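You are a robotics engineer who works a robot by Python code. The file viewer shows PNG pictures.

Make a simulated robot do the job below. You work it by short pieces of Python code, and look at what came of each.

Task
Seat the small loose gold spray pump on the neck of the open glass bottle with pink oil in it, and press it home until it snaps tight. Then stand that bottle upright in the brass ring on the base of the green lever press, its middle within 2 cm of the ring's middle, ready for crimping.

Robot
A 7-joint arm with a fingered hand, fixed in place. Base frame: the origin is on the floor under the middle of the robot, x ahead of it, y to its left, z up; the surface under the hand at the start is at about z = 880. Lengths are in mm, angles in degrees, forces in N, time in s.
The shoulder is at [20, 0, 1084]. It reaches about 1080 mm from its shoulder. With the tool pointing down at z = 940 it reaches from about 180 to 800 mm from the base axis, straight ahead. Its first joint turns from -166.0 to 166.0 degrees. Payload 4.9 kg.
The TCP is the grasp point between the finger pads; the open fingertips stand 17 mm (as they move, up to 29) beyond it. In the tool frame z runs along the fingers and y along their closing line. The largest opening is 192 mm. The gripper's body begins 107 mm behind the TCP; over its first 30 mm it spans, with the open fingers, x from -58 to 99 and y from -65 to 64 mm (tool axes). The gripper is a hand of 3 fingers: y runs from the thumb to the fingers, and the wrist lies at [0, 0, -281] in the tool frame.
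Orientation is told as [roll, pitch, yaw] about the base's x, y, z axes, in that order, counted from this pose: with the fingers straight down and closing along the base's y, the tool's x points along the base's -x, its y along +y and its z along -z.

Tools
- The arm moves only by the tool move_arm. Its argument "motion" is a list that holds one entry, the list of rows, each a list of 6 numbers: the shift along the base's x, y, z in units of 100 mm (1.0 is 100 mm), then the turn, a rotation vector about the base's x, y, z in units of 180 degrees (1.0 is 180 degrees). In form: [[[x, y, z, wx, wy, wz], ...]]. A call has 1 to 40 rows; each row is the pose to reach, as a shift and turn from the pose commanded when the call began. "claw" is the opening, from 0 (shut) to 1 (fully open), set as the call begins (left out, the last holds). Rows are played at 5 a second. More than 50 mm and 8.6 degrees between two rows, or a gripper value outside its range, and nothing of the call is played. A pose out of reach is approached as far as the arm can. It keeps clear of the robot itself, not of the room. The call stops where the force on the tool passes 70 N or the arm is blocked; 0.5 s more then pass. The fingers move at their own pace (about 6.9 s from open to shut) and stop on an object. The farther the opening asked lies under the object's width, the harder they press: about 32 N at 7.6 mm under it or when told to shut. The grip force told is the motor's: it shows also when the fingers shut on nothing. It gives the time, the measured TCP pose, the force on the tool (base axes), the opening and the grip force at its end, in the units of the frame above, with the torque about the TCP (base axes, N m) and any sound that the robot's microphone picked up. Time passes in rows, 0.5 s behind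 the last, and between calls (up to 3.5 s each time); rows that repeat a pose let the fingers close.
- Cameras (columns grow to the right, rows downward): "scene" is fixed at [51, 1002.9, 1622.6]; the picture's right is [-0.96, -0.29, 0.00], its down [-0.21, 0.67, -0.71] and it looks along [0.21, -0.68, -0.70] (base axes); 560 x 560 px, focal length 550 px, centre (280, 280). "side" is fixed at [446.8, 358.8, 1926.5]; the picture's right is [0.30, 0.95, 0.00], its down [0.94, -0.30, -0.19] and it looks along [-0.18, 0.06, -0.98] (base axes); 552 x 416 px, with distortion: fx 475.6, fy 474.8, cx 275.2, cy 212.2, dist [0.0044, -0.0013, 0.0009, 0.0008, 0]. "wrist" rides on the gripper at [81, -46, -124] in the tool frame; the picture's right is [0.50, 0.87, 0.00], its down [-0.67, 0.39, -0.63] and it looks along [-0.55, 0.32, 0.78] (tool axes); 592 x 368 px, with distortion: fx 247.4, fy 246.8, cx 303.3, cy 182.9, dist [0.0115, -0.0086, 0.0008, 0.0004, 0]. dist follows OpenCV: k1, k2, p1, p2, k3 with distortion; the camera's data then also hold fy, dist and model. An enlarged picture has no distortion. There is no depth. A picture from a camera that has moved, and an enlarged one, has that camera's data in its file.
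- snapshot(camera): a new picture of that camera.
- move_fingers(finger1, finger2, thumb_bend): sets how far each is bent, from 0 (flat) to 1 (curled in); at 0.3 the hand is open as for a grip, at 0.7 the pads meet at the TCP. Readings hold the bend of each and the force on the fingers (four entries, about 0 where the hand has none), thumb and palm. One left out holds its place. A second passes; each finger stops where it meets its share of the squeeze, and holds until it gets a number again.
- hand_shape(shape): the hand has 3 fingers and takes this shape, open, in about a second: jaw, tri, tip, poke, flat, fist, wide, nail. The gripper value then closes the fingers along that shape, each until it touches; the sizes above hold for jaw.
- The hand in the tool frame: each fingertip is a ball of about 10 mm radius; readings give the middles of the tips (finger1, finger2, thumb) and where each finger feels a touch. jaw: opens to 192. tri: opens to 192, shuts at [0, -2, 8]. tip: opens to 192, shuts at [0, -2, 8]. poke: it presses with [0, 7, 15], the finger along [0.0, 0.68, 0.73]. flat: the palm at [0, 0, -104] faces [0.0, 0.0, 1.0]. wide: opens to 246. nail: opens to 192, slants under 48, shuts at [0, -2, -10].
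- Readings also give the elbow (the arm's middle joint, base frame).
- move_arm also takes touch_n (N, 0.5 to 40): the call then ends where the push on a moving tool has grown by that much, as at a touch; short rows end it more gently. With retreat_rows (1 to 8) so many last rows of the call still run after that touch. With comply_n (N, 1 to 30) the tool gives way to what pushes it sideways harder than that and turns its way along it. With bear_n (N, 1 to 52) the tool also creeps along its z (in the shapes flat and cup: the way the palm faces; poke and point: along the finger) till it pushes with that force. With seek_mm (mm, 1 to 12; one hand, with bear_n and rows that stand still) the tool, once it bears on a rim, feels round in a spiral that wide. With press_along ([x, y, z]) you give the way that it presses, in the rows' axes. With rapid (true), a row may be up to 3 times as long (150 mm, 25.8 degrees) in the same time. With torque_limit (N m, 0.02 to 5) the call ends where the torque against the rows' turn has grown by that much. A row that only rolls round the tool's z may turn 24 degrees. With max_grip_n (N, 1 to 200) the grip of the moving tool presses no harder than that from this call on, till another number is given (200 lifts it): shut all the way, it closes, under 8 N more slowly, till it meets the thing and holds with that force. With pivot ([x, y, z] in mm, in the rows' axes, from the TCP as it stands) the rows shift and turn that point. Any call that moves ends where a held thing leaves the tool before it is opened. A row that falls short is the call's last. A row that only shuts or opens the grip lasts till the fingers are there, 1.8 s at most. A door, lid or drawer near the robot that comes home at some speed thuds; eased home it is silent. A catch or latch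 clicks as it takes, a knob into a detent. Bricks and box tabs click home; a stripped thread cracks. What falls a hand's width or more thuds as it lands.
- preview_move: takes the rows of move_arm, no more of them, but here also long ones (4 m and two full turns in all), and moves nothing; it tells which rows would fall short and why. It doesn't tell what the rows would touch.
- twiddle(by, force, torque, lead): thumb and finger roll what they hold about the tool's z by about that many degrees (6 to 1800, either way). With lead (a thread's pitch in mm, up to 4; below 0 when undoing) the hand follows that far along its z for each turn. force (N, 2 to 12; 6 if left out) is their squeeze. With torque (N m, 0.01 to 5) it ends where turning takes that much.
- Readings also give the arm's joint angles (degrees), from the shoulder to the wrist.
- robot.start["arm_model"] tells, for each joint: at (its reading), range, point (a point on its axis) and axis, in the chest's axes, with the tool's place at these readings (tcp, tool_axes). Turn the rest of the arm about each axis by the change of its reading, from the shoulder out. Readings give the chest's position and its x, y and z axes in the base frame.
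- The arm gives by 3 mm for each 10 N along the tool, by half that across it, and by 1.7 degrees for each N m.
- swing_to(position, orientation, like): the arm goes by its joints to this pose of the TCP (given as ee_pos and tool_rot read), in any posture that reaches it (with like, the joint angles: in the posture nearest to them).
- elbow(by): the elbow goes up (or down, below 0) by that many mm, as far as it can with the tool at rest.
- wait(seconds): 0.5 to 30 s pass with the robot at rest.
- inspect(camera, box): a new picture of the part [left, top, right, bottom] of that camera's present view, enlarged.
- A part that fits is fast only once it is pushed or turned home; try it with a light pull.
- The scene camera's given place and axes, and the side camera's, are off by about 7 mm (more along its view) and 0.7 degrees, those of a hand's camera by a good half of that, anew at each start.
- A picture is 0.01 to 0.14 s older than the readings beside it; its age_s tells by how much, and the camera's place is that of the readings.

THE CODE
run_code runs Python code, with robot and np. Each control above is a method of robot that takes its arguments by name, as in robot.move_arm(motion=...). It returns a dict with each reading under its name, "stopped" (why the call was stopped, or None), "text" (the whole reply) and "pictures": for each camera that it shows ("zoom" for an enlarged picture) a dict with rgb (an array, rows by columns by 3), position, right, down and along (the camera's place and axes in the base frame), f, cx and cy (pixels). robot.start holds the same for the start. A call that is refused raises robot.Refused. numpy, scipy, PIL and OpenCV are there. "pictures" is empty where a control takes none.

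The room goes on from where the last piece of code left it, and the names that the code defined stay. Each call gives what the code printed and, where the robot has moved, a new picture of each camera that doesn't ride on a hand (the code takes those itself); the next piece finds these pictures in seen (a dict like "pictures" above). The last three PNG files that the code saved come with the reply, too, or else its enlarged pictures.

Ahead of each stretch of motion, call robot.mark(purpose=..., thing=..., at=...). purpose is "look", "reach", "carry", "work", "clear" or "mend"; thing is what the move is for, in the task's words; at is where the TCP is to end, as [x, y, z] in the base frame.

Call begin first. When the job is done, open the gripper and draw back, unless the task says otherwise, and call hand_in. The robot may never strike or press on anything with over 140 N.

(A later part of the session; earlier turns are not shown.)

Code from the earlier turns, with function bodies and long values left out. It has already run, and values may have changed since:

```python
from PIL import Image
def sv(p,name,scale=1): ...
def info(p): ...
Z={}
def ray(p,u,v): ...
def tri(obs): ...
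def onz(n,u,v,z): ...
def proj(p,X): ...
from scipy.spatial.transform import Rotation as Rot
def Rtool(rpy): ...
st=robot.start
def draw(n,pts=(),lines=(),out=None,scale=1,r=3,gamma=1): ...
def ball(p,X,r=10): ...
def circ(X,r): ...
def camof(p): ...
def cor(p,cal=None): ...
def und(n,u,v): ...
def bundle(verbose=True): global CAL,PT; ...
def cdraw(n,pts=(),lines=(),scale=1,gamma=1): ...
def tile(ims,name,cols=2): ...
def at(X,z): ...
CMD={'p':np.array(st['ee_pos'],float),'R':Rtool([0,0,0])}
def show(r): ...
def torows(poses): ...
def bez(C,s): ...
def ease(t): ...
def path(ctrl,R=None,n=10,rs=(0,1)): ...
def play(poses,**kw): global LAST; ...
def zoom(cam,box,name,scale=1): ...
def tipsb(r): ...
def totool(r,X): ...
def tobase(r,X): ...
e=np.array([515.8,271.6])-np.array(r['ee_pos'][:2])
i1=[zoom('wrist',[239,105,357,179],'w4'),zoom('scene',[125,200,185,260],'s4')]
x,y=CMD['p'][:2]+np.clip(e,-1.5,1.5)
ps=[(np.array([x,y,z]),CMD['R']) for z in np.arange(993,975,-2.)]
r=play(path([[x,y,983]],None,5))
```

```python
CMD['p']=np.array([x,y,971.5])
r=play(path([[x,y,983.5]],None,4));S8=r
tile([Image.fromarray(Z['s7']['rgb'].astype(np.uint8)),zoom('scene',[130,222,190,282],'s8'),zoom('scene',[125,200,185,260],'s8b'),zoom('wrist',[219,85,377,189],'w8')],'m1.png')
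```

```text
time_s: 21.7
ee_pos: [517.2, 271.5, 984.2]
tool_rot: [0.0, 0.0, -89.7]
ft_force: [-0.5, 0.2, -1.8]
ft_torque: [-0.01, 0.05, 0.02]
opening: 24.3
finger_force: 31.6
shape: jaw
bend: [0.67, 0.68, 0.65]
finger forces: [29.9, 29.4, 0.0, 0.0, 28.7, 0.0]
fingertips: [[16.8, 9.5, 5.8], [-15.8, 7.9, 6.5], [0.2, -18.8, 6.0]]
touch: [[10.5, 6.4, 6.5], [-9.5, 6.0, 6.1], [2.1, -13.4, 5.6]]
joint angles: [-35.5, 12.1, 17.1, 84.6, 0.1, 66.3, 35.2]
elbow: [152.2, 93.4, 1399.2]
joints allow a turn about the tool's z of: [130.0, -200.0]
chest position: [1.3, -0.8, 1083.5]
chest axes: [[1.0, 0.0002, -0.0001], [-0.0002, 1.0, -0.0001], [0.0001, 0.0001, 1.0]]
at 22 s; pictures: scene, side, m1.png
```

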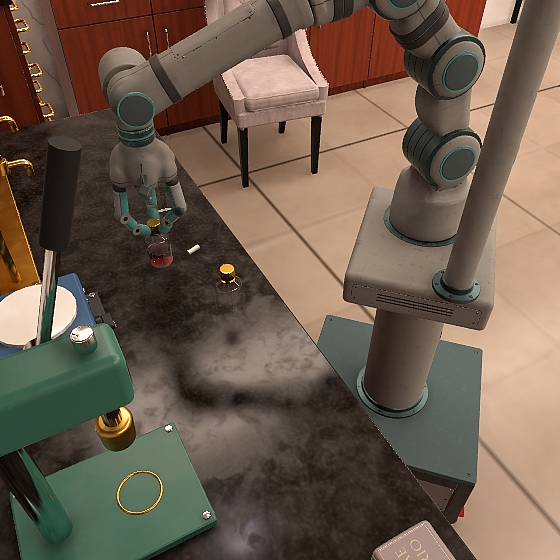

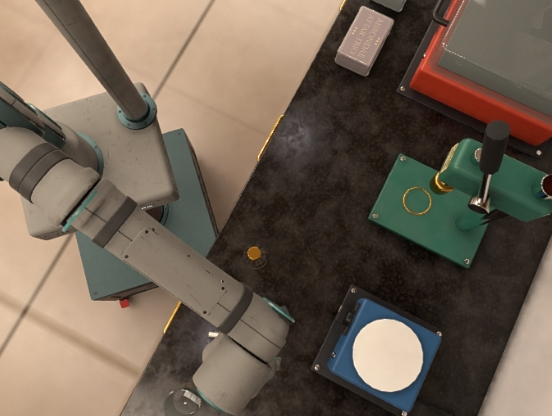

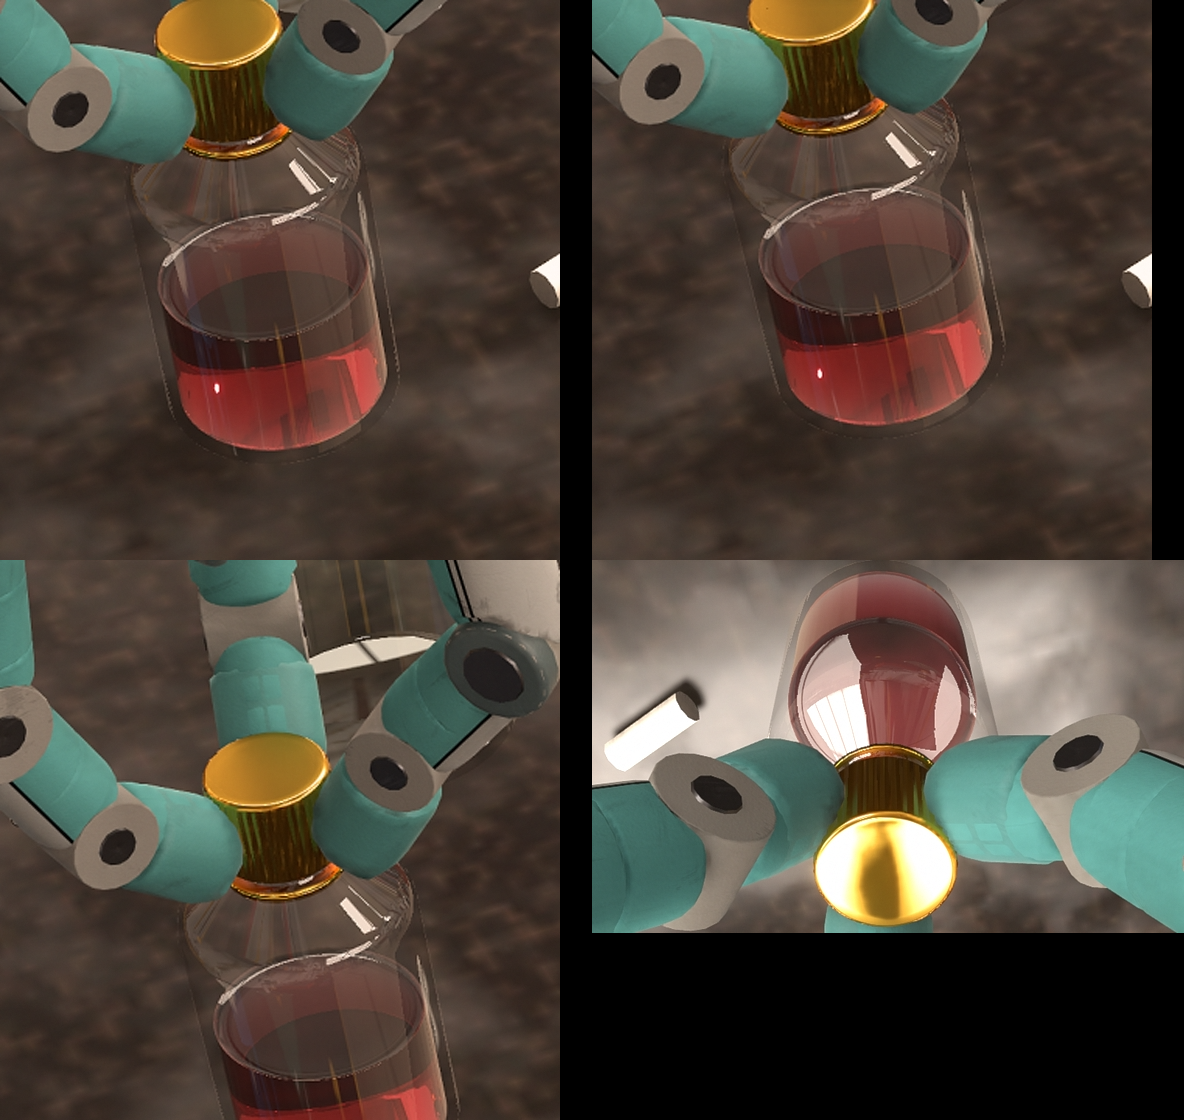

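```python
Z['D0']=robot.start['pictures']['side'];Z['C0']=robot.start['pictures']['scene']
print('stirrer plate',[onz(cor('D0'),u,v,882) for u,v in [(352,285),(312,369),(446,334)]])
print('stirrer top',tri([(cor('D0'),388,355),(cor('W0'),307,250),(cor('C0'),33,316)]))
print('column',onz(cor('press_side'),309,279,892))
print('press base',[onz(cor('press_side'),u,v,892) for u,v in [(143,100),(59,269),(322,398)]])
print('head corners',tri([(cor('press_scene'),236,52),(cor('press_side'),283,140)]),tri([(cor('press_scene'),257,122),(cor('press_side'),318,62)]))
print('hub',onz(cor('press_side'),347,240,1165))
print('brass stand',onz(cor('W3'),1042/2,152/2,886),onz(cor('W3'),955/2,480/2,886))
print('edge',onz(cor('D0'),345,0,878),onz(cor('D0'),121,415,878))
AM=robot.start['arm_model'];CH=np.array(st['chest position'])
def fk(q):
    Rr=np.eye(3);t=np.zeros(3);ax=[];pt=[]
    for a,p,q0,qq in zip(AM['axis'],AM['point'],AM['at'],q):
        a=np.array(a);p=np.array(p);ax.append(Rr@a);pt.append(Rr@p+t+CH)
        Rj=Rot.from_rotvec(a/np.linalg.norm(a)*np.radians(qq-q0)).as_matrix()
        t=t+Rr@(p-Rj@p);Rr=Rr@Rj
    return Rr@AM['tcp']+t+CH,Rr@np.array(AM['tool_axes']).T,np.array(ax),np.array(pt)
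rng=np.array(AM['range'])
def ik(q,p,R):
    q=np.array(q,float)
    for i in range(60):
        pp,RR,ax,pt=fk(q);e=np.r_[(p-pp)/300,Rot.from_matrix(R@RR.T).as_rotvec()]
        if np.linalg.norm(e)<1e-4:break
        J=np.r_[np.cross(ax,pp-pt).T/300,ax.T]
        q=np.clip(q+np.degrees(J.T@np.linalg.solve(J@J.T+1e-3*np.eye(6),e*.5)),rng[:,0],rng[:,1])
    return q
def Rside(az,phi):
    a,f=np.radians([az,phi]);z=np.array([np.cos(a)*np.cos(f),np.sin(a)*np.cos(f),-np.sin(f)]);xx=np.array([np.cos(a)*np.sin(f),np.sin(a)*np.sin(f),np.cos(f)])
    return np.stack([xx,np.cross(z,xx),z],1)
def seg(p0,R0_,p1,R1,n):
    rv=Rot.from_matrix(R1@R0_.T).as_rotvec()
    return [(p0+(p1-p0)*k/n,Rot.from_rotvec(rv*k/n).as_matrix()@R0_) for k in range(1,n+1)]
G=np.array([0,-23,8.])
for az1,az2 in [(60,80),(50,85),(65,65),(10,45),(28,66)]:
    R1=Rside(az1,32);R2=Rside(az2,32)
    p1=np.array([517,272,922])-R1@G;p2=np.array([329,725,936])-R2@G
    q=np.array(S8['joint angles']);print(az1,az2,p1.round(),p2.round())
    S=seg(np.array([517,272,1020.]),CMD['R'],p1-60*R1[:,2],R1,20)+seg(p1-60*R1[:,2],R1,p1,R1,5)+seg(p1+[0,0,50],R1,p2,R2,20)
    for k,(p,R) in enumerate(S):
        q=ik(q,p,R)
        if k%5==4: print('  ',k,q.round(),fk(q)[3][5].round())
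```

```text
stirrer plate [array([459. , 526.5, 882. ]), array([597.9, 388.1, 882. ]), array([616.9, 681.9, 882. ])]
stirrer top (array([606.3, 534.1, 963.4]), [array([-0. ,  0.5,  0.1]), array([-0.8, -0.1, -1.1]), array([ 0.9, -0.4,  1. ])])
column [404.7 805.6 892. ]
press base [array([213.8, 727.6, 892. ]), array([332. , 607.1, 892. ]), array([501.2, 778.1, 892. ])]
head corners (array([ 330.2,  687. , 1199.7]), [array([-2.5, -1.7, -0.4]), array([2.5, 1.7, 0.4])]) (array([ 293.8,  724.9, 1205.2]), [array([-0.3, -0.2, -0. ]), array([0.3, 0.2, 0. ])])
hub [ 399.9  718.8 1165. ]
brass stand [702.4 405.1 886. ] [899.  212.7 886. ]
edge [-199.1  742.3  878. ] [564.  -17.3 878. ]
60 80 [534. 255. 926.] [350. 714. 940.]
   4 [-30.   2.  18.  93.  12.  56.  31.] [ 492.  189. 1277.]
   9 [-22.  -5.  22. 101.  30.  45.  18.] [ 461.  114. 1234.]
   14 [-13. -10.  28. 105.  56.  41.  -4.] [ 426.   51. 1177.]
   19 [ -2. -13.  38. 107.  82.  46. -29.] [ 389.    4. 1107.]
   24 [ -7.  -6.  41. 100.  88.  42. -33.] [ 414.   48. 1075.]
   29 [-23.  -9.  37. 102.  89.  35. -24.] [ 387.  153. 1116.]
   34 [-37.  -4.  37.  96.  94.  28. -24.] [ 360.  260. 1107.]
   39 [-49.   6.  35.  87.  96.  22. -21.] [ 335.  369. 1098.]
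   44 [-59.  21.  27.  76.  89.  18. -10.] [ 309.  479. 1089.]
50 85 [530. 252. 926.] [351. 716. 940.]
   4 [-30.   1.  19.  95.  10.  54.  34.] [ 482.  192. 1276.]
   9 [-24.  -8.  23. 104.  27.  40.  26.] [ 440.  122. 1234.]
   14 [-16. -16.  30. 109.  55.  32.   3.] [ 392.   67. 1176.]
   19 [ -6. -25.  45. 110.  89.  36. -27.] [ 344.   30. 1107.]
   24 [-10. -17.  50. 101.  97.  33. -32.] [ 377.   69. 1075.]
   29 [-25. -17.  44. 101.  93.  28. -23.] [ 362.  164. 1116.]
   34 [-38.  -9.  44.  93.  95.  25. -22.] [ 350.  264. 1107.]
   39 [-49.   3.  40.  83.  92.  23. -18.] [ 339.  369. 1098.]
   44 [-58.  20.  31.  71.  83.  23.  -7.] [ 331.  479. 1089.]
65 65 [535. 256. 926.] [347. 709. 940.]
   4 [-29.   3.  18.  92.  12.  57.  29.] [ 497.  188. 1277.]
   9 [-21.  -3.  22.  99.  31.  47.  15.] [ 472.  111. 1235.]
   14 [-11.  -7.  27. 103.  55.  45.  -7.] [ 443.   45. 1177.]
   19 [ -1.  -8.  35. 104.  79.  51. -30.] [ 413.   -6. 1107.]
   24 [ -7.  -2.  37.  98.  84.  47. -32.] [ 434.   40. 1075.]
   29 [-23.  -8.  35. 103.  89.  35. -25.] [ 387.  153. 1116.]
   34 [-38.  -6.  37.  98. 101.  23. -27.] [ 340.  266. 1107.]
   39 [-51.   0.  41.  87. 113.  13. -32.] [ 293.  380. 1098.]
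   44 [-62.  11.  42.  71. 122.   3. -34.] [ 246.  493. 1089.]
10 45 [514. 248. 926.] [340. 704. 940.]
   4 [-35.  -4.  20. 100.   2.  49.  52.] [ 447.  214. 1275.]
   9 [-38. -18.  26. 116.  -8.  25.  81.] [ 368.  181. 1231.]
   14 [-39. -53.  65. 117. -61.  14. 151.] [ 292.  175. 1172.]
   19 [-45. -84.  95. 119. -81.  28. 172.] [ 231.  193. 1085.]
   24 [-40. -84.  95. 105. -89.  27. 172.] [ 265.  206. 1186.]
   29 [-55. -84.  95.  97. -81.  32. 172.] [ 219.  262. 1241.]
   34 [-64. -66.  95.  81. -84.  33. 172.] [ 195.  347. 1254.]
   39 [-71. -45.  95.  60. -85.  32. 172.] [ 178.  441. 1255.]
   44 [-76. -18.  95.  32. -80.  28. 172.] [ 167.  541. 1226.]
28 66 [522. 249. 926.] [347. 709. 940.]
   4 [-33.  -2.  20.  98.   6.  51.  44.] [ 462.  202. 1276.]
   9 [-31. -14.  24. 111.  13.  30.  50.] [ 397.  150. 1232.]
   14 [-32. -23.  29. 123.  24.   8.  55.] [ 329.  119. 1174.]
   19 [-37. -39.  49. 123.  34. -13.  61.] [ 266.  113. 1107.]
   24 [-36. -32.  59. 110.  25. -17.  70.] [ 311.  137. 1075.]
   29 [-48. -23.  44. 110.  42. -13.  54.] [ 289.  219. 1116.]
   34 [-58. -13.  44. 102.  44. -13.  53.] [ 272.  305. 1107.]
   39 [-65.  -2.  42.  90.  43. -11.  52.] [ 259.  395. 1098.]
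   44 [-70.  13.  38.  76.  41.  -6.  51.] [ 250.  492. 1089.]
at 22 s; pictures: none, as the robot has not moved
```

```python
robot.mark(purpose='carry',thing='glass bottle with pink oil',at=[517.2,271.5,977.5])
r=play([(np.array([x,y,z]),CMD['R']) for z in [982,980,978.3,977.2,976.7]])
if r['ft_force'][2]>-1.5 or r['ee_pos'][2]<978.2:
    robot.mark(purpose='clear',thing='gold spray pump',at=r['ee_pos'])
    r=robot.move_fingers(finger1=0.62,finger2=0.62,thumb_bend=0.40);print(r['text'])
S9=r
tile([zoom('scene',[110,190,210,290],'s9'),zoom('wrist',[120,55,460,265],'w9')],'m1.png')
```

```text
time_s: 22.9
ee_pos: [517.7, 270.8, 978.5]
tool_rot: [0.0, 0.0, -89.7]
ft_force: [-0.4, 0.0, 0.1]
ft_torque: [0.04, 0.04, 0.01]
opening: 24.3
finger_force: 31.8
shape: jaw
bend: [0.67, 0.68, 0.65]
finger forces: [30.0, 29.6, 0.0, 0.0, 29.0, 0.0]
fingertips: [[16.8, 9.5, 5.8], [-15.8, 7.9, 6.5], [0.2, -18.8, 6.0]]
touch: [[11.0, 7.2, 5.9], [-9.8, 5.5, 5.9], [1.4, -13.2, 5.5]]
joint angles: [-35.5, 12.1, 17.4, 84.9, 0.1, 65.6, 35.2]
elbow: [153.2, 93.7, 1396.9]
joints allow a turn about the tool's z of: [130.0, -200.0]
chest position: [1.3, -0.8, 1083.5]
chest axes: [[1.0, 0.0002, -0.0001], [-0.0002, 1.0, -0.0001], [0.0001, 0.0001, 1.0]]
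time_s: 24.1
ee_pos: [517.6, 270.6, 978.4]
tool_rot: [0.0, 0.0, -89.7]
ft_force: [0.7, 0.1, -0.4]
mean force: [-0.23, -0.07, 0.0]
ft_torque: [-0.01, -0.01, 0.01]
opening: 83.7
finger_force: 0.1
shape: fingers
bend: [0.62, 0.62, 0.42]
finger forces: [0.1, 0.1, 0.0, 0.0, 0.0, 0.1]
fingertips: [[24.6, 14.9, 7.0], [-25.4, 14.2, 8.3], [0.6, -81.0, 7.8]]
joint angles: [-35.5, 12.1, 17.4, 84.9, 0.1, 65.6, 35.2]
elbow: [152.5, 93.6, 1398.5]
chest position: [1.3, -0.8, 1083.5]
chest axes: [[1.0, 0.0002, -0.0001], [-0.0002, 1.0, -0.0001], [0.0001, 0.0001, 1.0]]
at 24 s; pictures: scene, side, m1.png
```

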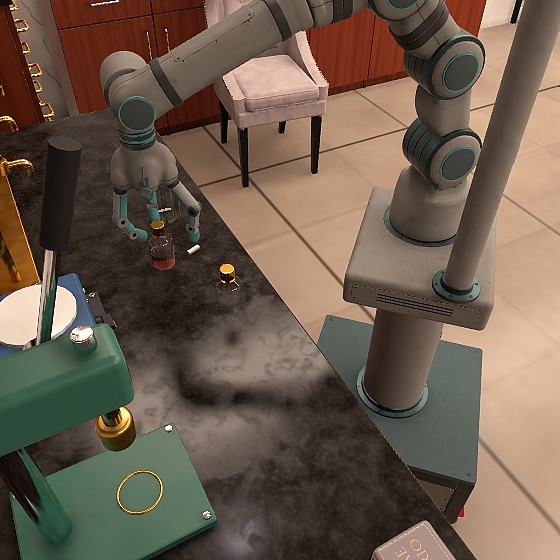

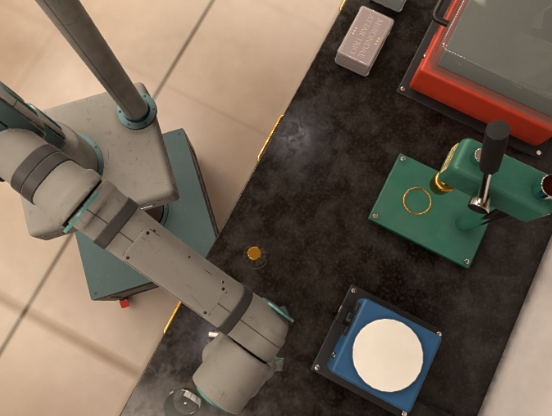

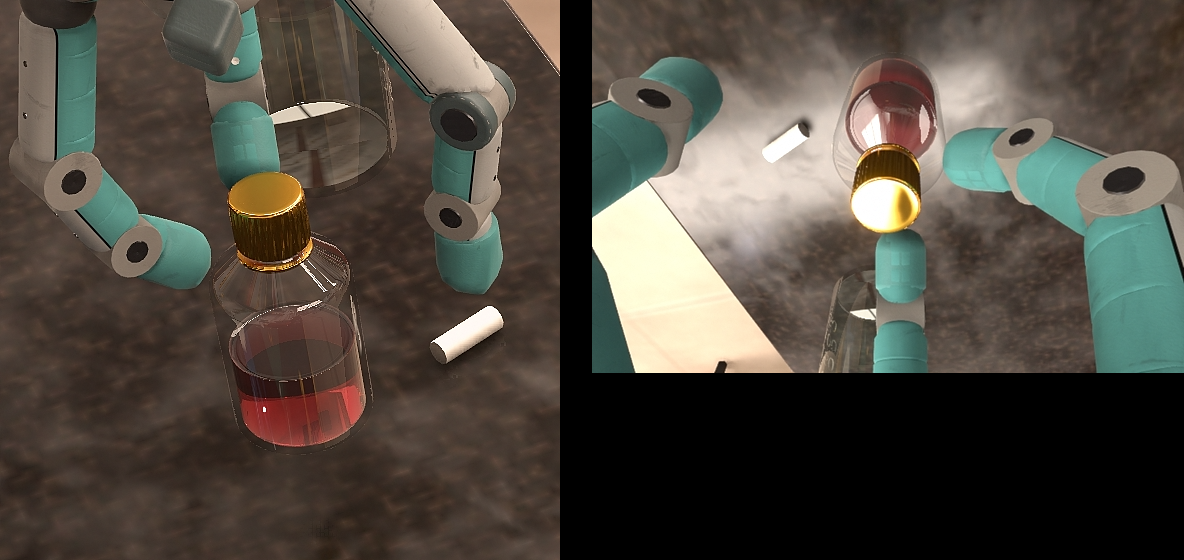

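```python
zoom('scene',[132,216,192,276],'s9b');zoom('wrist',[239,125,337,190],'w9b')
print(onz(cor('s9'),266,194.5,977.5),onz(cor('w9'),293,205,977.5))
BB=(onz(cor('s9'),266,194.5,977.5)+onz(cor('w9'),293,205,977.5))/2
def botl(B,z0=878): return [circ(at(B,z0+99.5),12.7),circ(at(B,z0+77.2),13),circ(at(B,z0+1.5),24.5),circ(at(B,z0+64),24.5)]
tile([cdraw('s9b',[],botl(BB),1.3,.7),cdraw('cap_scene',[],[],1.3,.7),cdraw('w9b',[],botl(BB),1.3,.7),cdraw('w9',[],botl(BB),1.3,.7)],'m1.png')
# rough hand model as spheres in the tool frame
def finger(r,dirn):
    pip=(np.interp(r,[18,34,81,106],[60,67,85,92]),np.interp(r,[18,34,81,106],[-48,-50,-58,-60]));dip=(np.interp(r,[18,34,81,106],[38,50,85,104]),np.interp(r,[18,34,81,106],[-10,-12,-18,-18]))
    out=[];J=[((48,-112),15),(pip,16),(dip,13.5),((r,7),10)]
    for (a,ra),(b,rb) in zip(J,J[1:]):
        for s in np.linspace(0,1,5):
            q=np.array(a)*(1-s)+np.array(b)*s;out.append([q[0]*dirn[0],q[0]*dirn[1],q[1],ra*(1-s)+rb*s])
    return out
def hand(r1,r2,rt):
    S=finger(r1,(.866,.5))+finger(r2,(-.866,.5))+finger(rt,(0,-1))
    for a in np.radians(np.arange(30,390,60)): S+=[[47*np.cos(a),47*np.sin(a),-122,19],[40*np.cos(a),40*np.sin(a),-150,22]]
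    S+=[[0,0,-180,45],[0,0,-215,48],[0,0,-250,55],[0,0,-281,65],[85,-48,-130,24]]
    return np.array(S)
def cyl(C,c,r,z0,z1):
    dr=np.linalg.norm(C[:,:2]-np.array(c[:2]),axis=1)-r;dz=np.maximum(z0-C[:,2],C[:,2]-z1)
    return np.where((dr<0)&(dz<0),np.maximum(dr,dz),np.hypot(np.maximum(dr,0),np.maximum(dz,0)))
def box(C,c,az,h,z0,z1):
    a=np.radians(az);d=(C[:,:2]-np.array(c[:2]))@np.array([[np.cos(a),-np.sin(a)],[np.sin(a),np.cos(a)]])
    q=np.c_[np.abs(d)-h,np.maximum(z0-C[:,2],C[:,2]-z1)];return np.linalg.norm(np.maximum(q,0),axis=1)+np.minimum(q.max(1),0)
RG=PT['ring'];U=np.array([np.cos(np.radians(45)),np.sin(np.radians(45))])
def clear(p,R,S,bot=None):
    C=p+S[:,:3]@R.T;r=S[:,3]
    D={'table':C[:,2]-878.5,'bar':box(C,PT['white'],63,[13,4],878,887),'beaker':cyl(C,[575,127],37,878,972),'capped':np.minimum(cyl(C,PT['captop'],25,878,948),cyl(C,PT['captop'],13,878,980)),
    'stirrer':box(C,[607,535],45,[112,100],878,965),'pbase':box(C,[357.5,753],45,[120,85],878,897),'die':cyl(C,RG,21.5,1040,1125),'head':box(C,RG[:2]+52*U,45,[88,33],1118,1210),'col':cyl(C,[405,805],22,890,1220),'hub':cyl(C,[398,720],28,1140,1400)}
    if bot is not None: D['bottle']=np.minimum(cyl(C,bot,24.5,bot[2],bot[2]+66),cyl(C,bot,13,bot[2],bot[2]+100))
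    return {k:int(round((v-r).min())) for k,v in D.items()}
def minclear(ps,S,bot=None):
    A=[clear(p,R,S,bot) for p,R in ps];return {k:(min(a[k] for a in A),int(np.argmin([a[k] for a in A]))) for k in A[0]}
print('bar ends',onz(cor('w3c'),176/2,548/2,882),onz(cor('w3c'),341/2,427/2,882))
for az in [40,46,52]:
  for phi in [30,34]:
    R1=Rside(az,phi);p1=at(BB,921.5)-R1@np.array([0,-24.5,7.])
    print(az,phi,p1.round(1),clear(p1,R1,hand(29,29,83),at(BB,878)),[(p1+R1@t).round(1)[2] for t in ([17,10,6.5],[-17,10,6.5])])
```

```text
[511.1 267.3 977.5] [512.  268.1 977.5]
bar ends [463.7 201.7 882. ] [475.7 227.4 882. ]
40 30 [522.7 245.  925. ] {'table': 4, 'bar': 21, 'beaker': 45, 'capped': 72, 'stirrer': 129, 'pbase': 318, 'die': 420, 'head': 423, 'col': 465, 'hub': 432, 'bottle': 6} [np.float64(936.5), np.float64(907.0)]
40 34 [522.9 245.2 925.4] {'table': 7, 'bar': 22, 'beaker': 45, 'capped': 73, 'stirrer': 129, 'pbase': 318, 'die': 419, 'head': 422, 'col': 465, 'hub': 430, 'bottle': 7} [np.float64(935.9), np.float64(907.7)]
46 30 [525.  246.3 925. ] {'table': 4, 'bar': 29, 'beaker': 36, 'capped': 77, 'stirrer': 134, 'pbase': 320, 'die': 425, 'head': 428, 'col': 469, 'hub': 437, 'bottle': 6} [np.float64(936.5), np.float64(907.0)]
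46 34 [525.1 246.5 925.4] {'table': 7, 'bar': 30, 'beaker': 36, 'capped': 77, 'stirrer': 133, 'pbase': 320, 'die': 424, 'head': 427, 'col': 469, 'hub': 435, 'bottle': 7} [np.float64(935.9), np.float64(907.7)]
52 30 [527.1 247.8 925. ] {'table': 4, 'bar': 36, 'beaker': 23, 'capped': 83, 'stirrer': 130, 'pbase': 323, 'die': 428, 'head': 432, 'col': 473, 'hub': 440, 'bottle': 6} [np.float64(936.5), np.float64(907.0)]
52 34 [527.3 248.  925.4] {'table': 7, 'bar': 37, 'beaker': 24, 'capped': 83, 'stirrer': 129, 'pbase': 323, 'die': 428, 'head': 431, 'col': 473, 'hub': 440, 'bottle': 7} [np.float64(935.9), np.float64(907.7)]
at 24 s; pictures: m1.png
```

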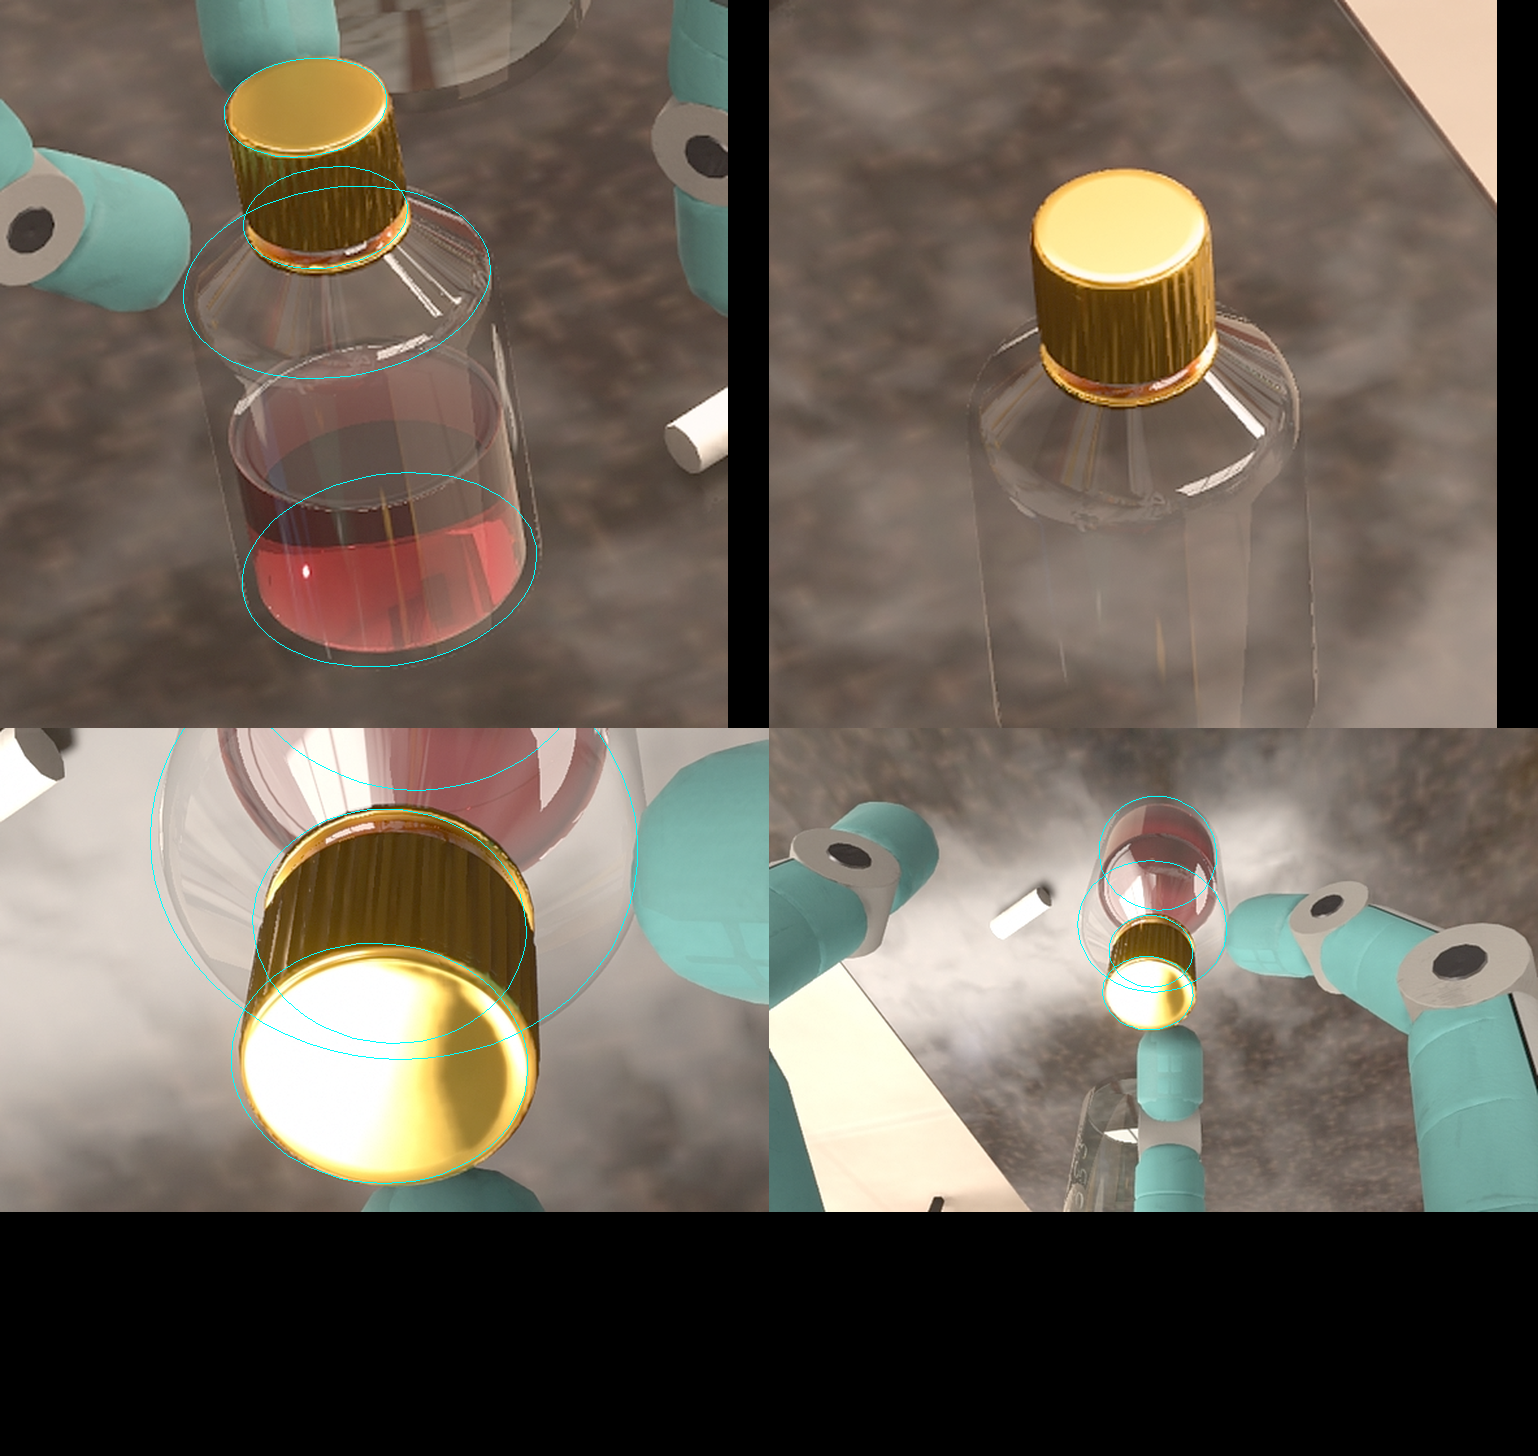

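```python
BB=np.array([512.2,268.1,878.])
CMD['p']=np.array([517.3,270.8,977.6])
g0=CMD['p']+CMD['R']@np.array([0,-33,7.])
n=20;ps=[]
for k in range(1,n+1):
    t=k/n;R=Rside(90-44*ease(t/.9),90-55*ease(t))
    g=at(BB,0)+(at(g0,0)-at(BB,0))*(1-ease(t/.3));g[2]=bez([g0[2],1005,1005,958],t)
    ps.append((g-R@np.array([0,-33,7.]),R))
print(minclear(ps,hand(29,29,82),BB));print([clear(p,R,hand(29,29,82),BB)['bottle'] for p,R in ps])
q=np.array(S9['joint angles'])
for k,(p,R) in enumerate(ps):
    q=ik(q,p,R)
    if k%2: print(p.round(),q.round())
pv=robot.preview_move(motion=[torows(ps)])['text'];print(pv)
R1=Rside(46,35);p1=at(BB,922)-R1@np.array([0,-24.5,7.])
if pv.startswith('every row') and min(v[0] for v in minclear(ps,hand(29,29,82),BB).values())>=6:
    robot.mark(purpose='reach',thing='glass bottle with pink oil',at=[float(v) for v in p1.round(1)])
    r=play(ps);S10=r
    Z['W10']=robot.snapshot(camera='wrist')['pictures']['wrist'];zoom('scene',[110,160,250,300],'s10');zoom('side',[170,290,320,405],'d10')
    tile([cdraw('W10',[],botl(BB),2)],'m2.png',1)
    tile([cdraw('s10',tipsb(r),botl(BB),1.5),cdraw('d10',tipsb(r),botl(BB),1.5)],'m1.png')
```

```text
{'table': (44, 19), 'bar': (58, 19), 'beaker': (24, 13), 'capped': (92, 0), 'stirrer': (82, 0), 'pbase': (334, 19), 'die': (351, 0), 'head': (328, 0), 'col': (409, 0), 'hub': (322, 0), 'bottle': (8, 0)}
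[8, 13, 19, 25, 30, 29, 29, 30, 30, 30, 29, 29, 28, 27, 24, 21, 18, 16, 15, 15]
[524. 269. 987.] [-35.  12.  17.  84.   1.  66.  35.]
[538. 265. 994.] [-32.  12.  16.  83.   5.  65.  35.]
[544. 260. 999.] [-29.  10.  17.  85.  10.  61.  36.]
[ 543.  256. 1001.] [-26.   5.  18.  90.  17.  54.  36.]
[ 540.  251. 1001.] [-24.  -1.  20.  96.  25.  46.  35.]
[538. 247. 998.] [-22.  -7.  23. 103.  35.  36.  30.]
[535. 244. 993.] [-20. -12.  27. 107.  49.  28.  21.]
[533. 242. 985.] [-17. -17.  34. 107.  66.  25.   6.]
[532. 241. 975.] [-15. -21.  41. 105.  79.  25.  -7.]
[532. 241. 962.] [-13. -22.  46. 103.  85.  26. -14.]
every row is in reach
fingertips at the last pose, as now bent (base frame): [[556.0, 245.0, 980.0], [536.0, 225.0, 938.0], [477.0, 302.0, 959.0]]
time_s: 28.5
ee_pos: [529.8, 241.0, 963.8]
tool_rot: [0.3, 54.9, -133.8]
ft_force: [0.4, 0.1, 0.6]
ft_torque: [-0.02, -0.01, 0.0]
opening: 84.4
finger_force: 0.1
shape: fingers
bend: [0.62, 0.62, 0.42]
finger forces: [0.0, 0.1, 0.0, 0.0, 0.0, 0.0]
fingertips: [[24.6, 14.9, 7.0], [-25.4, 14.2, 8.3], [-0.2, -80.9, 6.6]]
joint angles: [-13.3, -22.3, 45.5, 103.8, 84.4, 26.1, -14.0]
elbow: [58.3, 9.6, 1402.4]
joints allow a turn about the tool's z of: [200.0, -190.0]
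chest position: [1.2, -0.8, 1083.5]
chest axes: [[1.0, 0.0002, 0.0], [-0.0002, 1.0, 0.0], [0.0, 0.0, 1.0]]
at 29 s; pictures: scene, side, m2.png, m1.png
```

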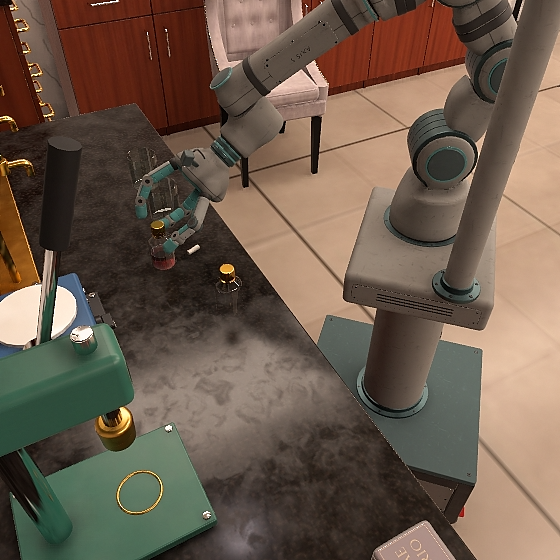

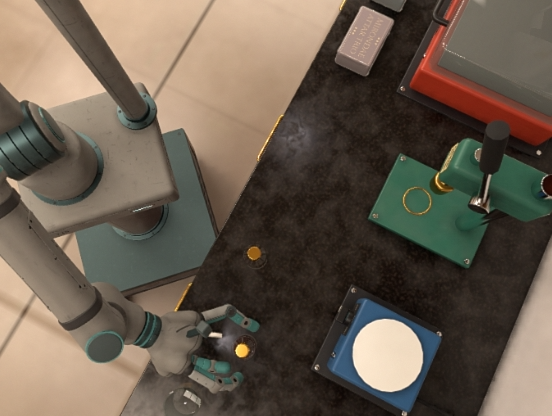

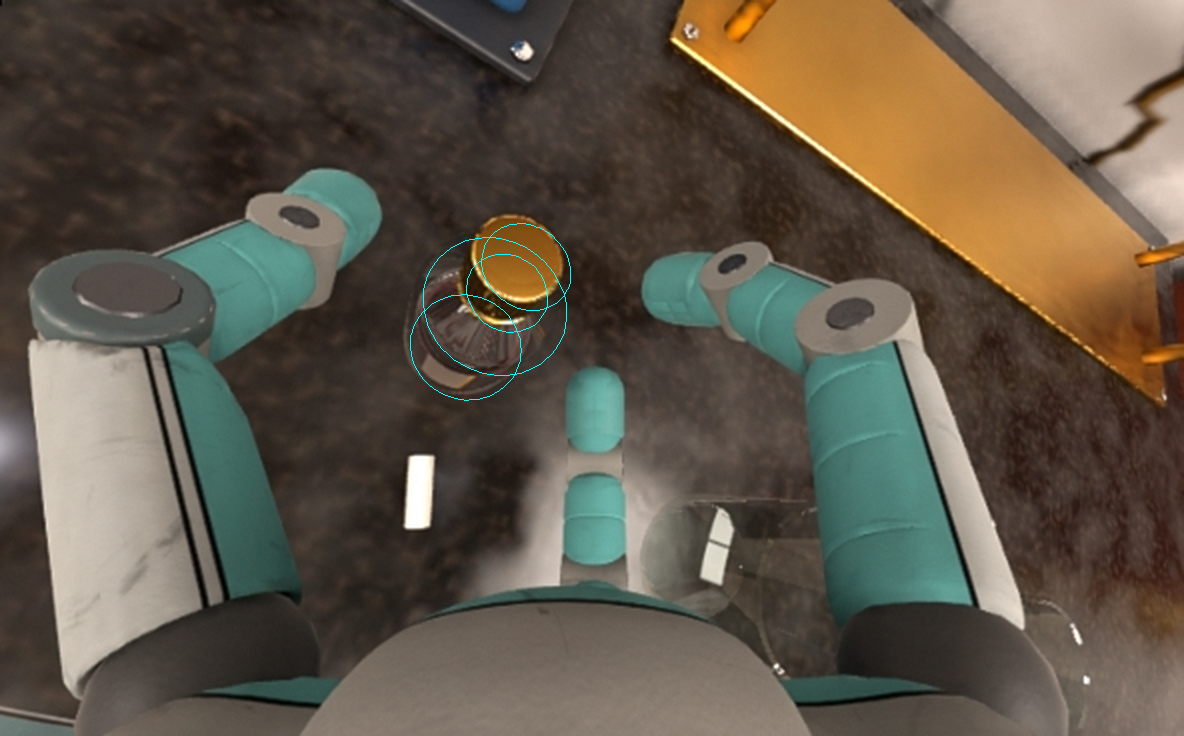

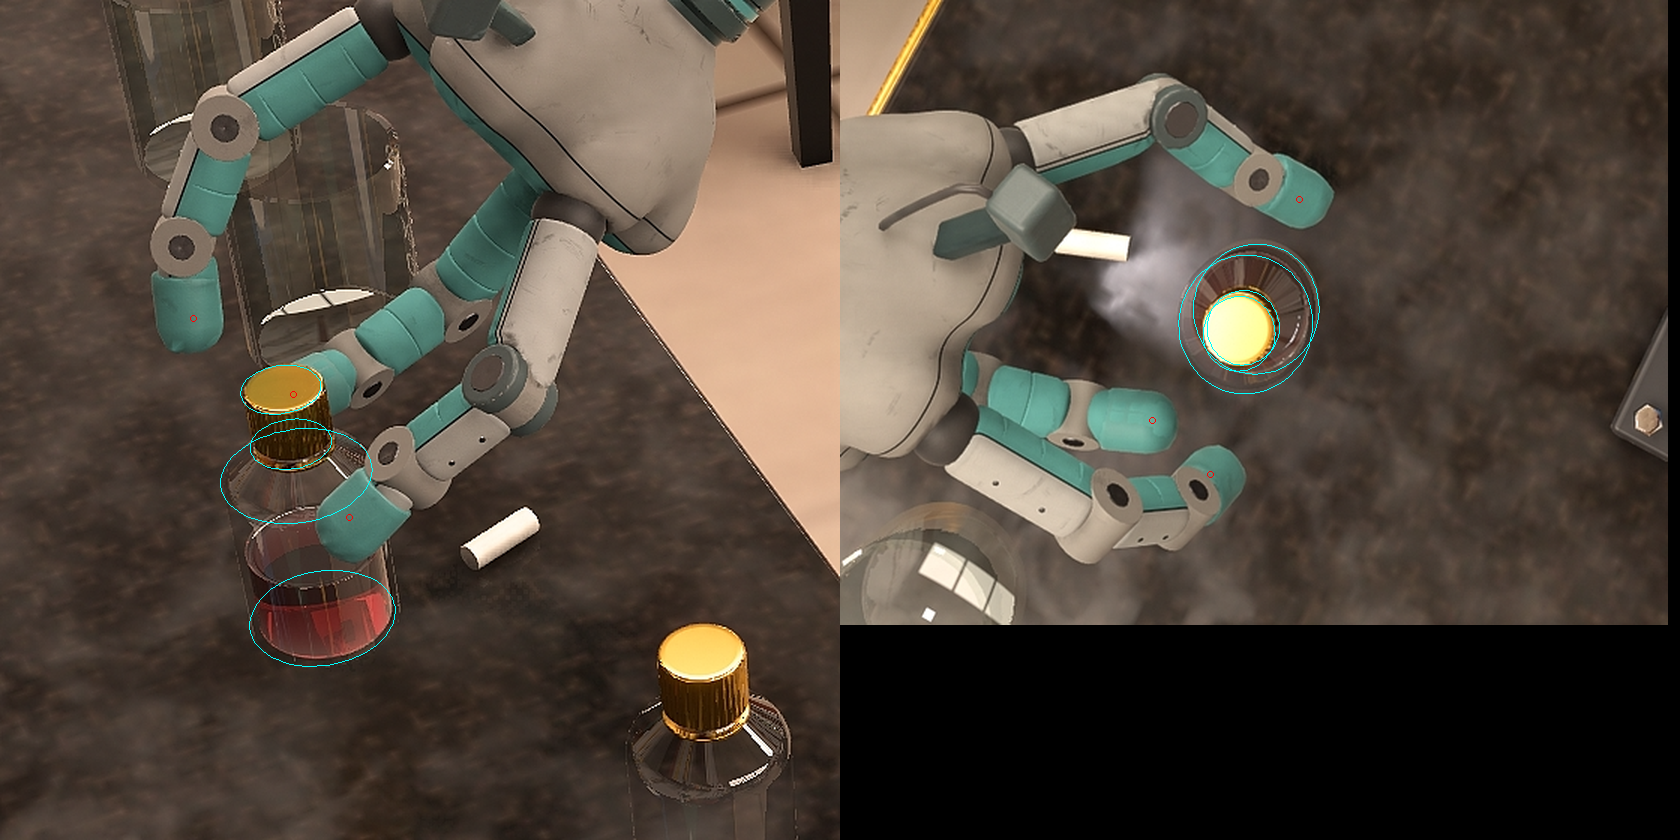

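```python
Bm=onz(cor('W10'),258.3,129.3,977.5);print(Bm,'cmd-meas',CMD['p']-np.array(S10['ee_pos']))
off=CMD['p']-np.array(S10['ee_pos'])
p1=at(Bm,921.3)-R1@np.array([0,-22.5,6.5]);print(p1,clear(p1,R1,hand(29,29,81),at(Bm,878)))
robot.mark(purpose='reach',thing='glass bottle with pink oil',at=[float(v) for v in p1.round(1)])
pc=p1+off*.6
r=play(path([at(CMD['p'],935),pc],R1,7),max_grip_n=16);S11=r
Z['W11']=robot.snapshot(camera='wrist')['pictures']['wrist'];zoom('scene',[120,190,220,290],'s11');zoom('side',[190,305,300,395],'d11')
tile([cdraw('W11',[],botl(Bm),2)],'m2.png',1)
tile([cdraw('s11',tipsb(r),[],1.5),cdraw('d11',tipsb(r),[],1.5)],'m1.png')
print(totool(r,at(Bm,921.3)),tipsb(r))
```

```text
[510.1 271.  977.5] cmd-meas [ 2.15499764  0.0515331  -1.78496495]
[522.58644515 251.54007032 925.02824684] {'table': 7, 'bar': 26, 'beaker': 39, 'capped': 73, 'stirrer': 129, 'pbase': 317, 'die': 420, 'head': 423, 'col': 465, 'hub': 432, 'bottle': 5}
time_s: 30.2
ee_pos: [523.3, 250.9, 924.3]
tool_rot: [0.3, 54.9, -133.8]
ft_force: [-0.2, 0.3, 0.4]
ft_torque: [0.03, 0.01, 0.01]
opening: 84.8
finger_force: 0.1
shape: fingers
bend: [0.62, 0.62, 0.42]
finger forces: [0.0, 0.0, 0.0, 0.0, 0.1, 0.0]
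fingertips: [[24.6, 14.9, 7.0], [-25.4, 14.2, 8.3], [0.0, -82.5, 6.6]]
joint angles: [-13.7, -23.0, 53.5, 100.8, 93.2, 25.8, -23.7]
elbow: [77.2, 13.2, 1383.0]
joints allow a turn about the tool's z of: [210.0, -180.0]
chest position: [1.2, -0.8, 1083.5]
chest axes: [[1.0, 0.0002, 0.0], [-0.0002, 1.0, 0.0], [0.0, 0.0, 1.0]]
[  0.6339562  -23.47103232   5.99656081] [[547.79069267 254.85866134 940.44636099]
 [528.12930744 235.35746167 898.78927104]
 [467.76252768 312.1294893  920.25663405]]
at 30 s; pictures: scene, side, m2.png, m1.png
```

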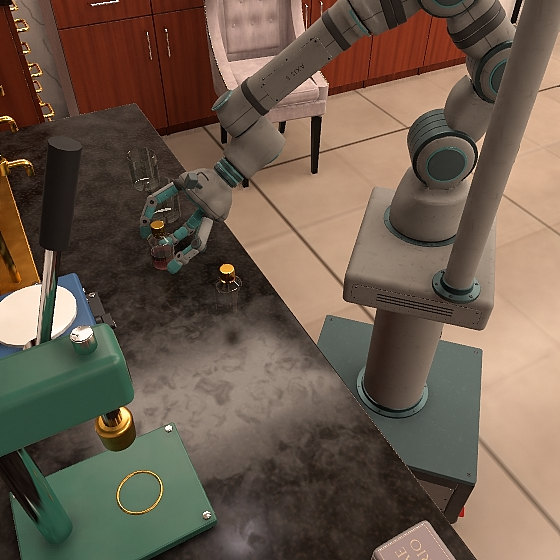

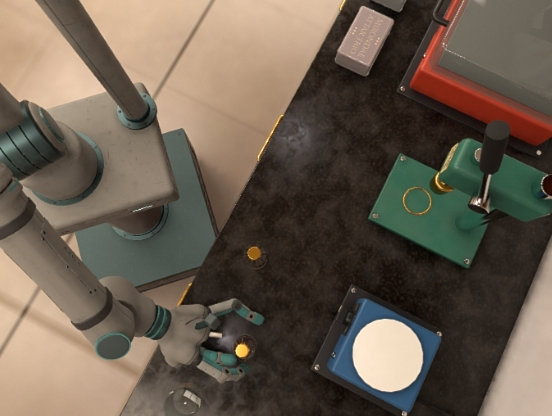

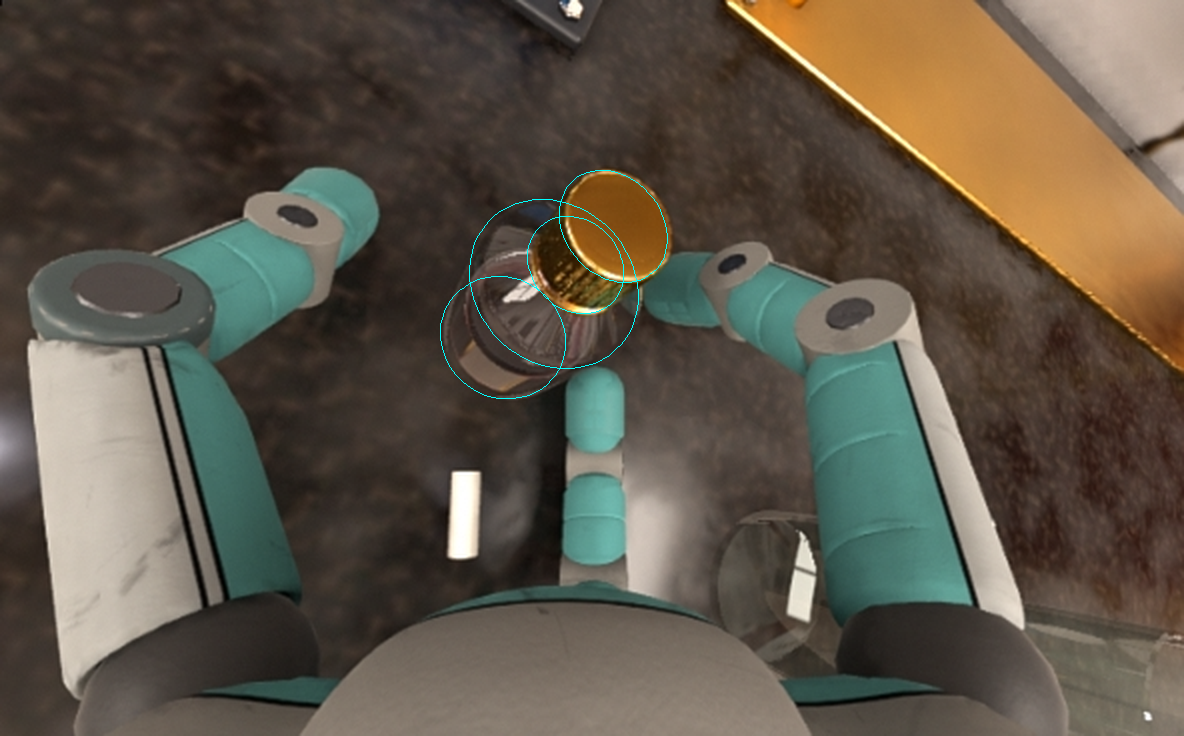

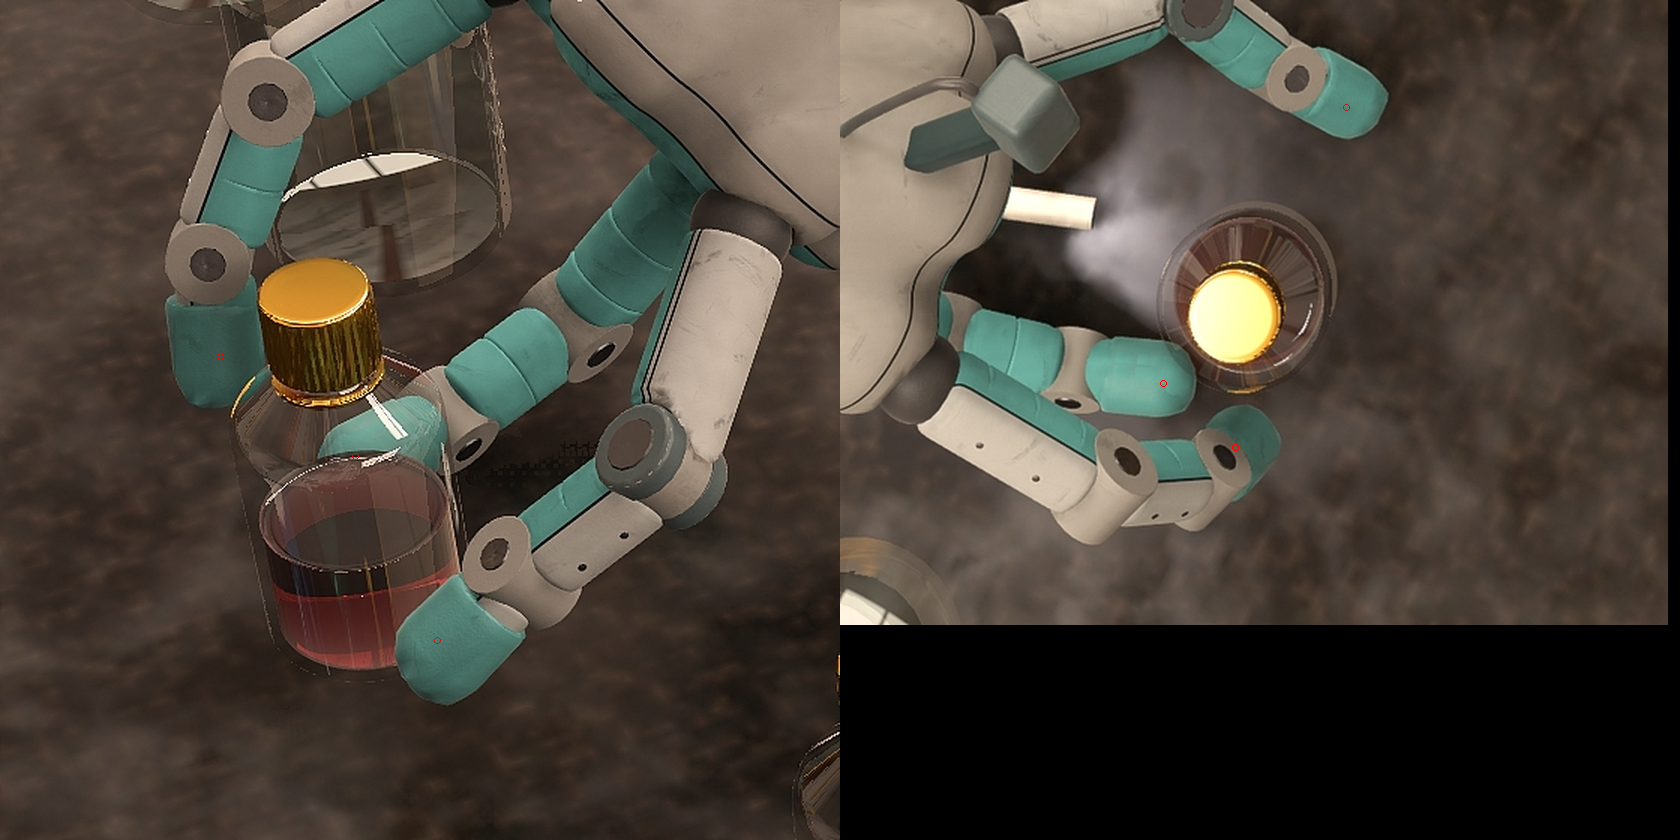

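```python
r=robot.move_fingers(finger1=0.665,finger2=0.665,thumb_bend=0.60);print(r['text']);S12=r
Z['W12']=robot.snapshot(camera='wrist')['pictures']['wrist'];zoom('scene',[120,190,220,290],'s12');zoom('side',[190,305,300,395],'d12')
tile([cdraw('W12',[],botl(Bm),2)],'m2.png',1)
tile([cdraw('s12',tipsb(r),[],1.5),cdraw('d12',tipsb(r),[],1.5)],'m1.png')
```

```text
time_s: 31.5
ee_pos: [523.3, 251.1, 924.6]
tool_rot: [0.2, 54.9, -133.9]
ft_force: [0.3, 0.4, 1.5]
mean force: [-0.08, 0.08, -0.06]
ft_torque: [-0.01, 0.01, 0.03]
opening: 50.0
finger_force: 6.8
shape: fingers
bend: [0.65, 0.65, 0.55]
finger forces: [3.0, 3.6, 0.0, 0.0, 6.9, 0.0]
fingertips: [[18.4, 11.9, 9.1], [-17.8, 12.8, 8.4], [0.1, -50.9, 10.1]]
touch: [[17.2, 4.4, 7.1], [-15.5, 4.6, 9.4], [-0.1, -43.0, 9.2]]
joint angles: [-13.7, -23.0, 53.4, 100.8, 93.2, 25.8, -23.6]
elbow: [77.2, 13.2, 1383.0]
chest position: [1.2, -0.8, 1083.5]
chest axes: [[1.0, 0.0002, 0.0], [-0.0002, 1.0, 0.0], [0.0, 0.0, 1.0]]
at 31 s; pictures: scene, side, m2.png, m1.png
```

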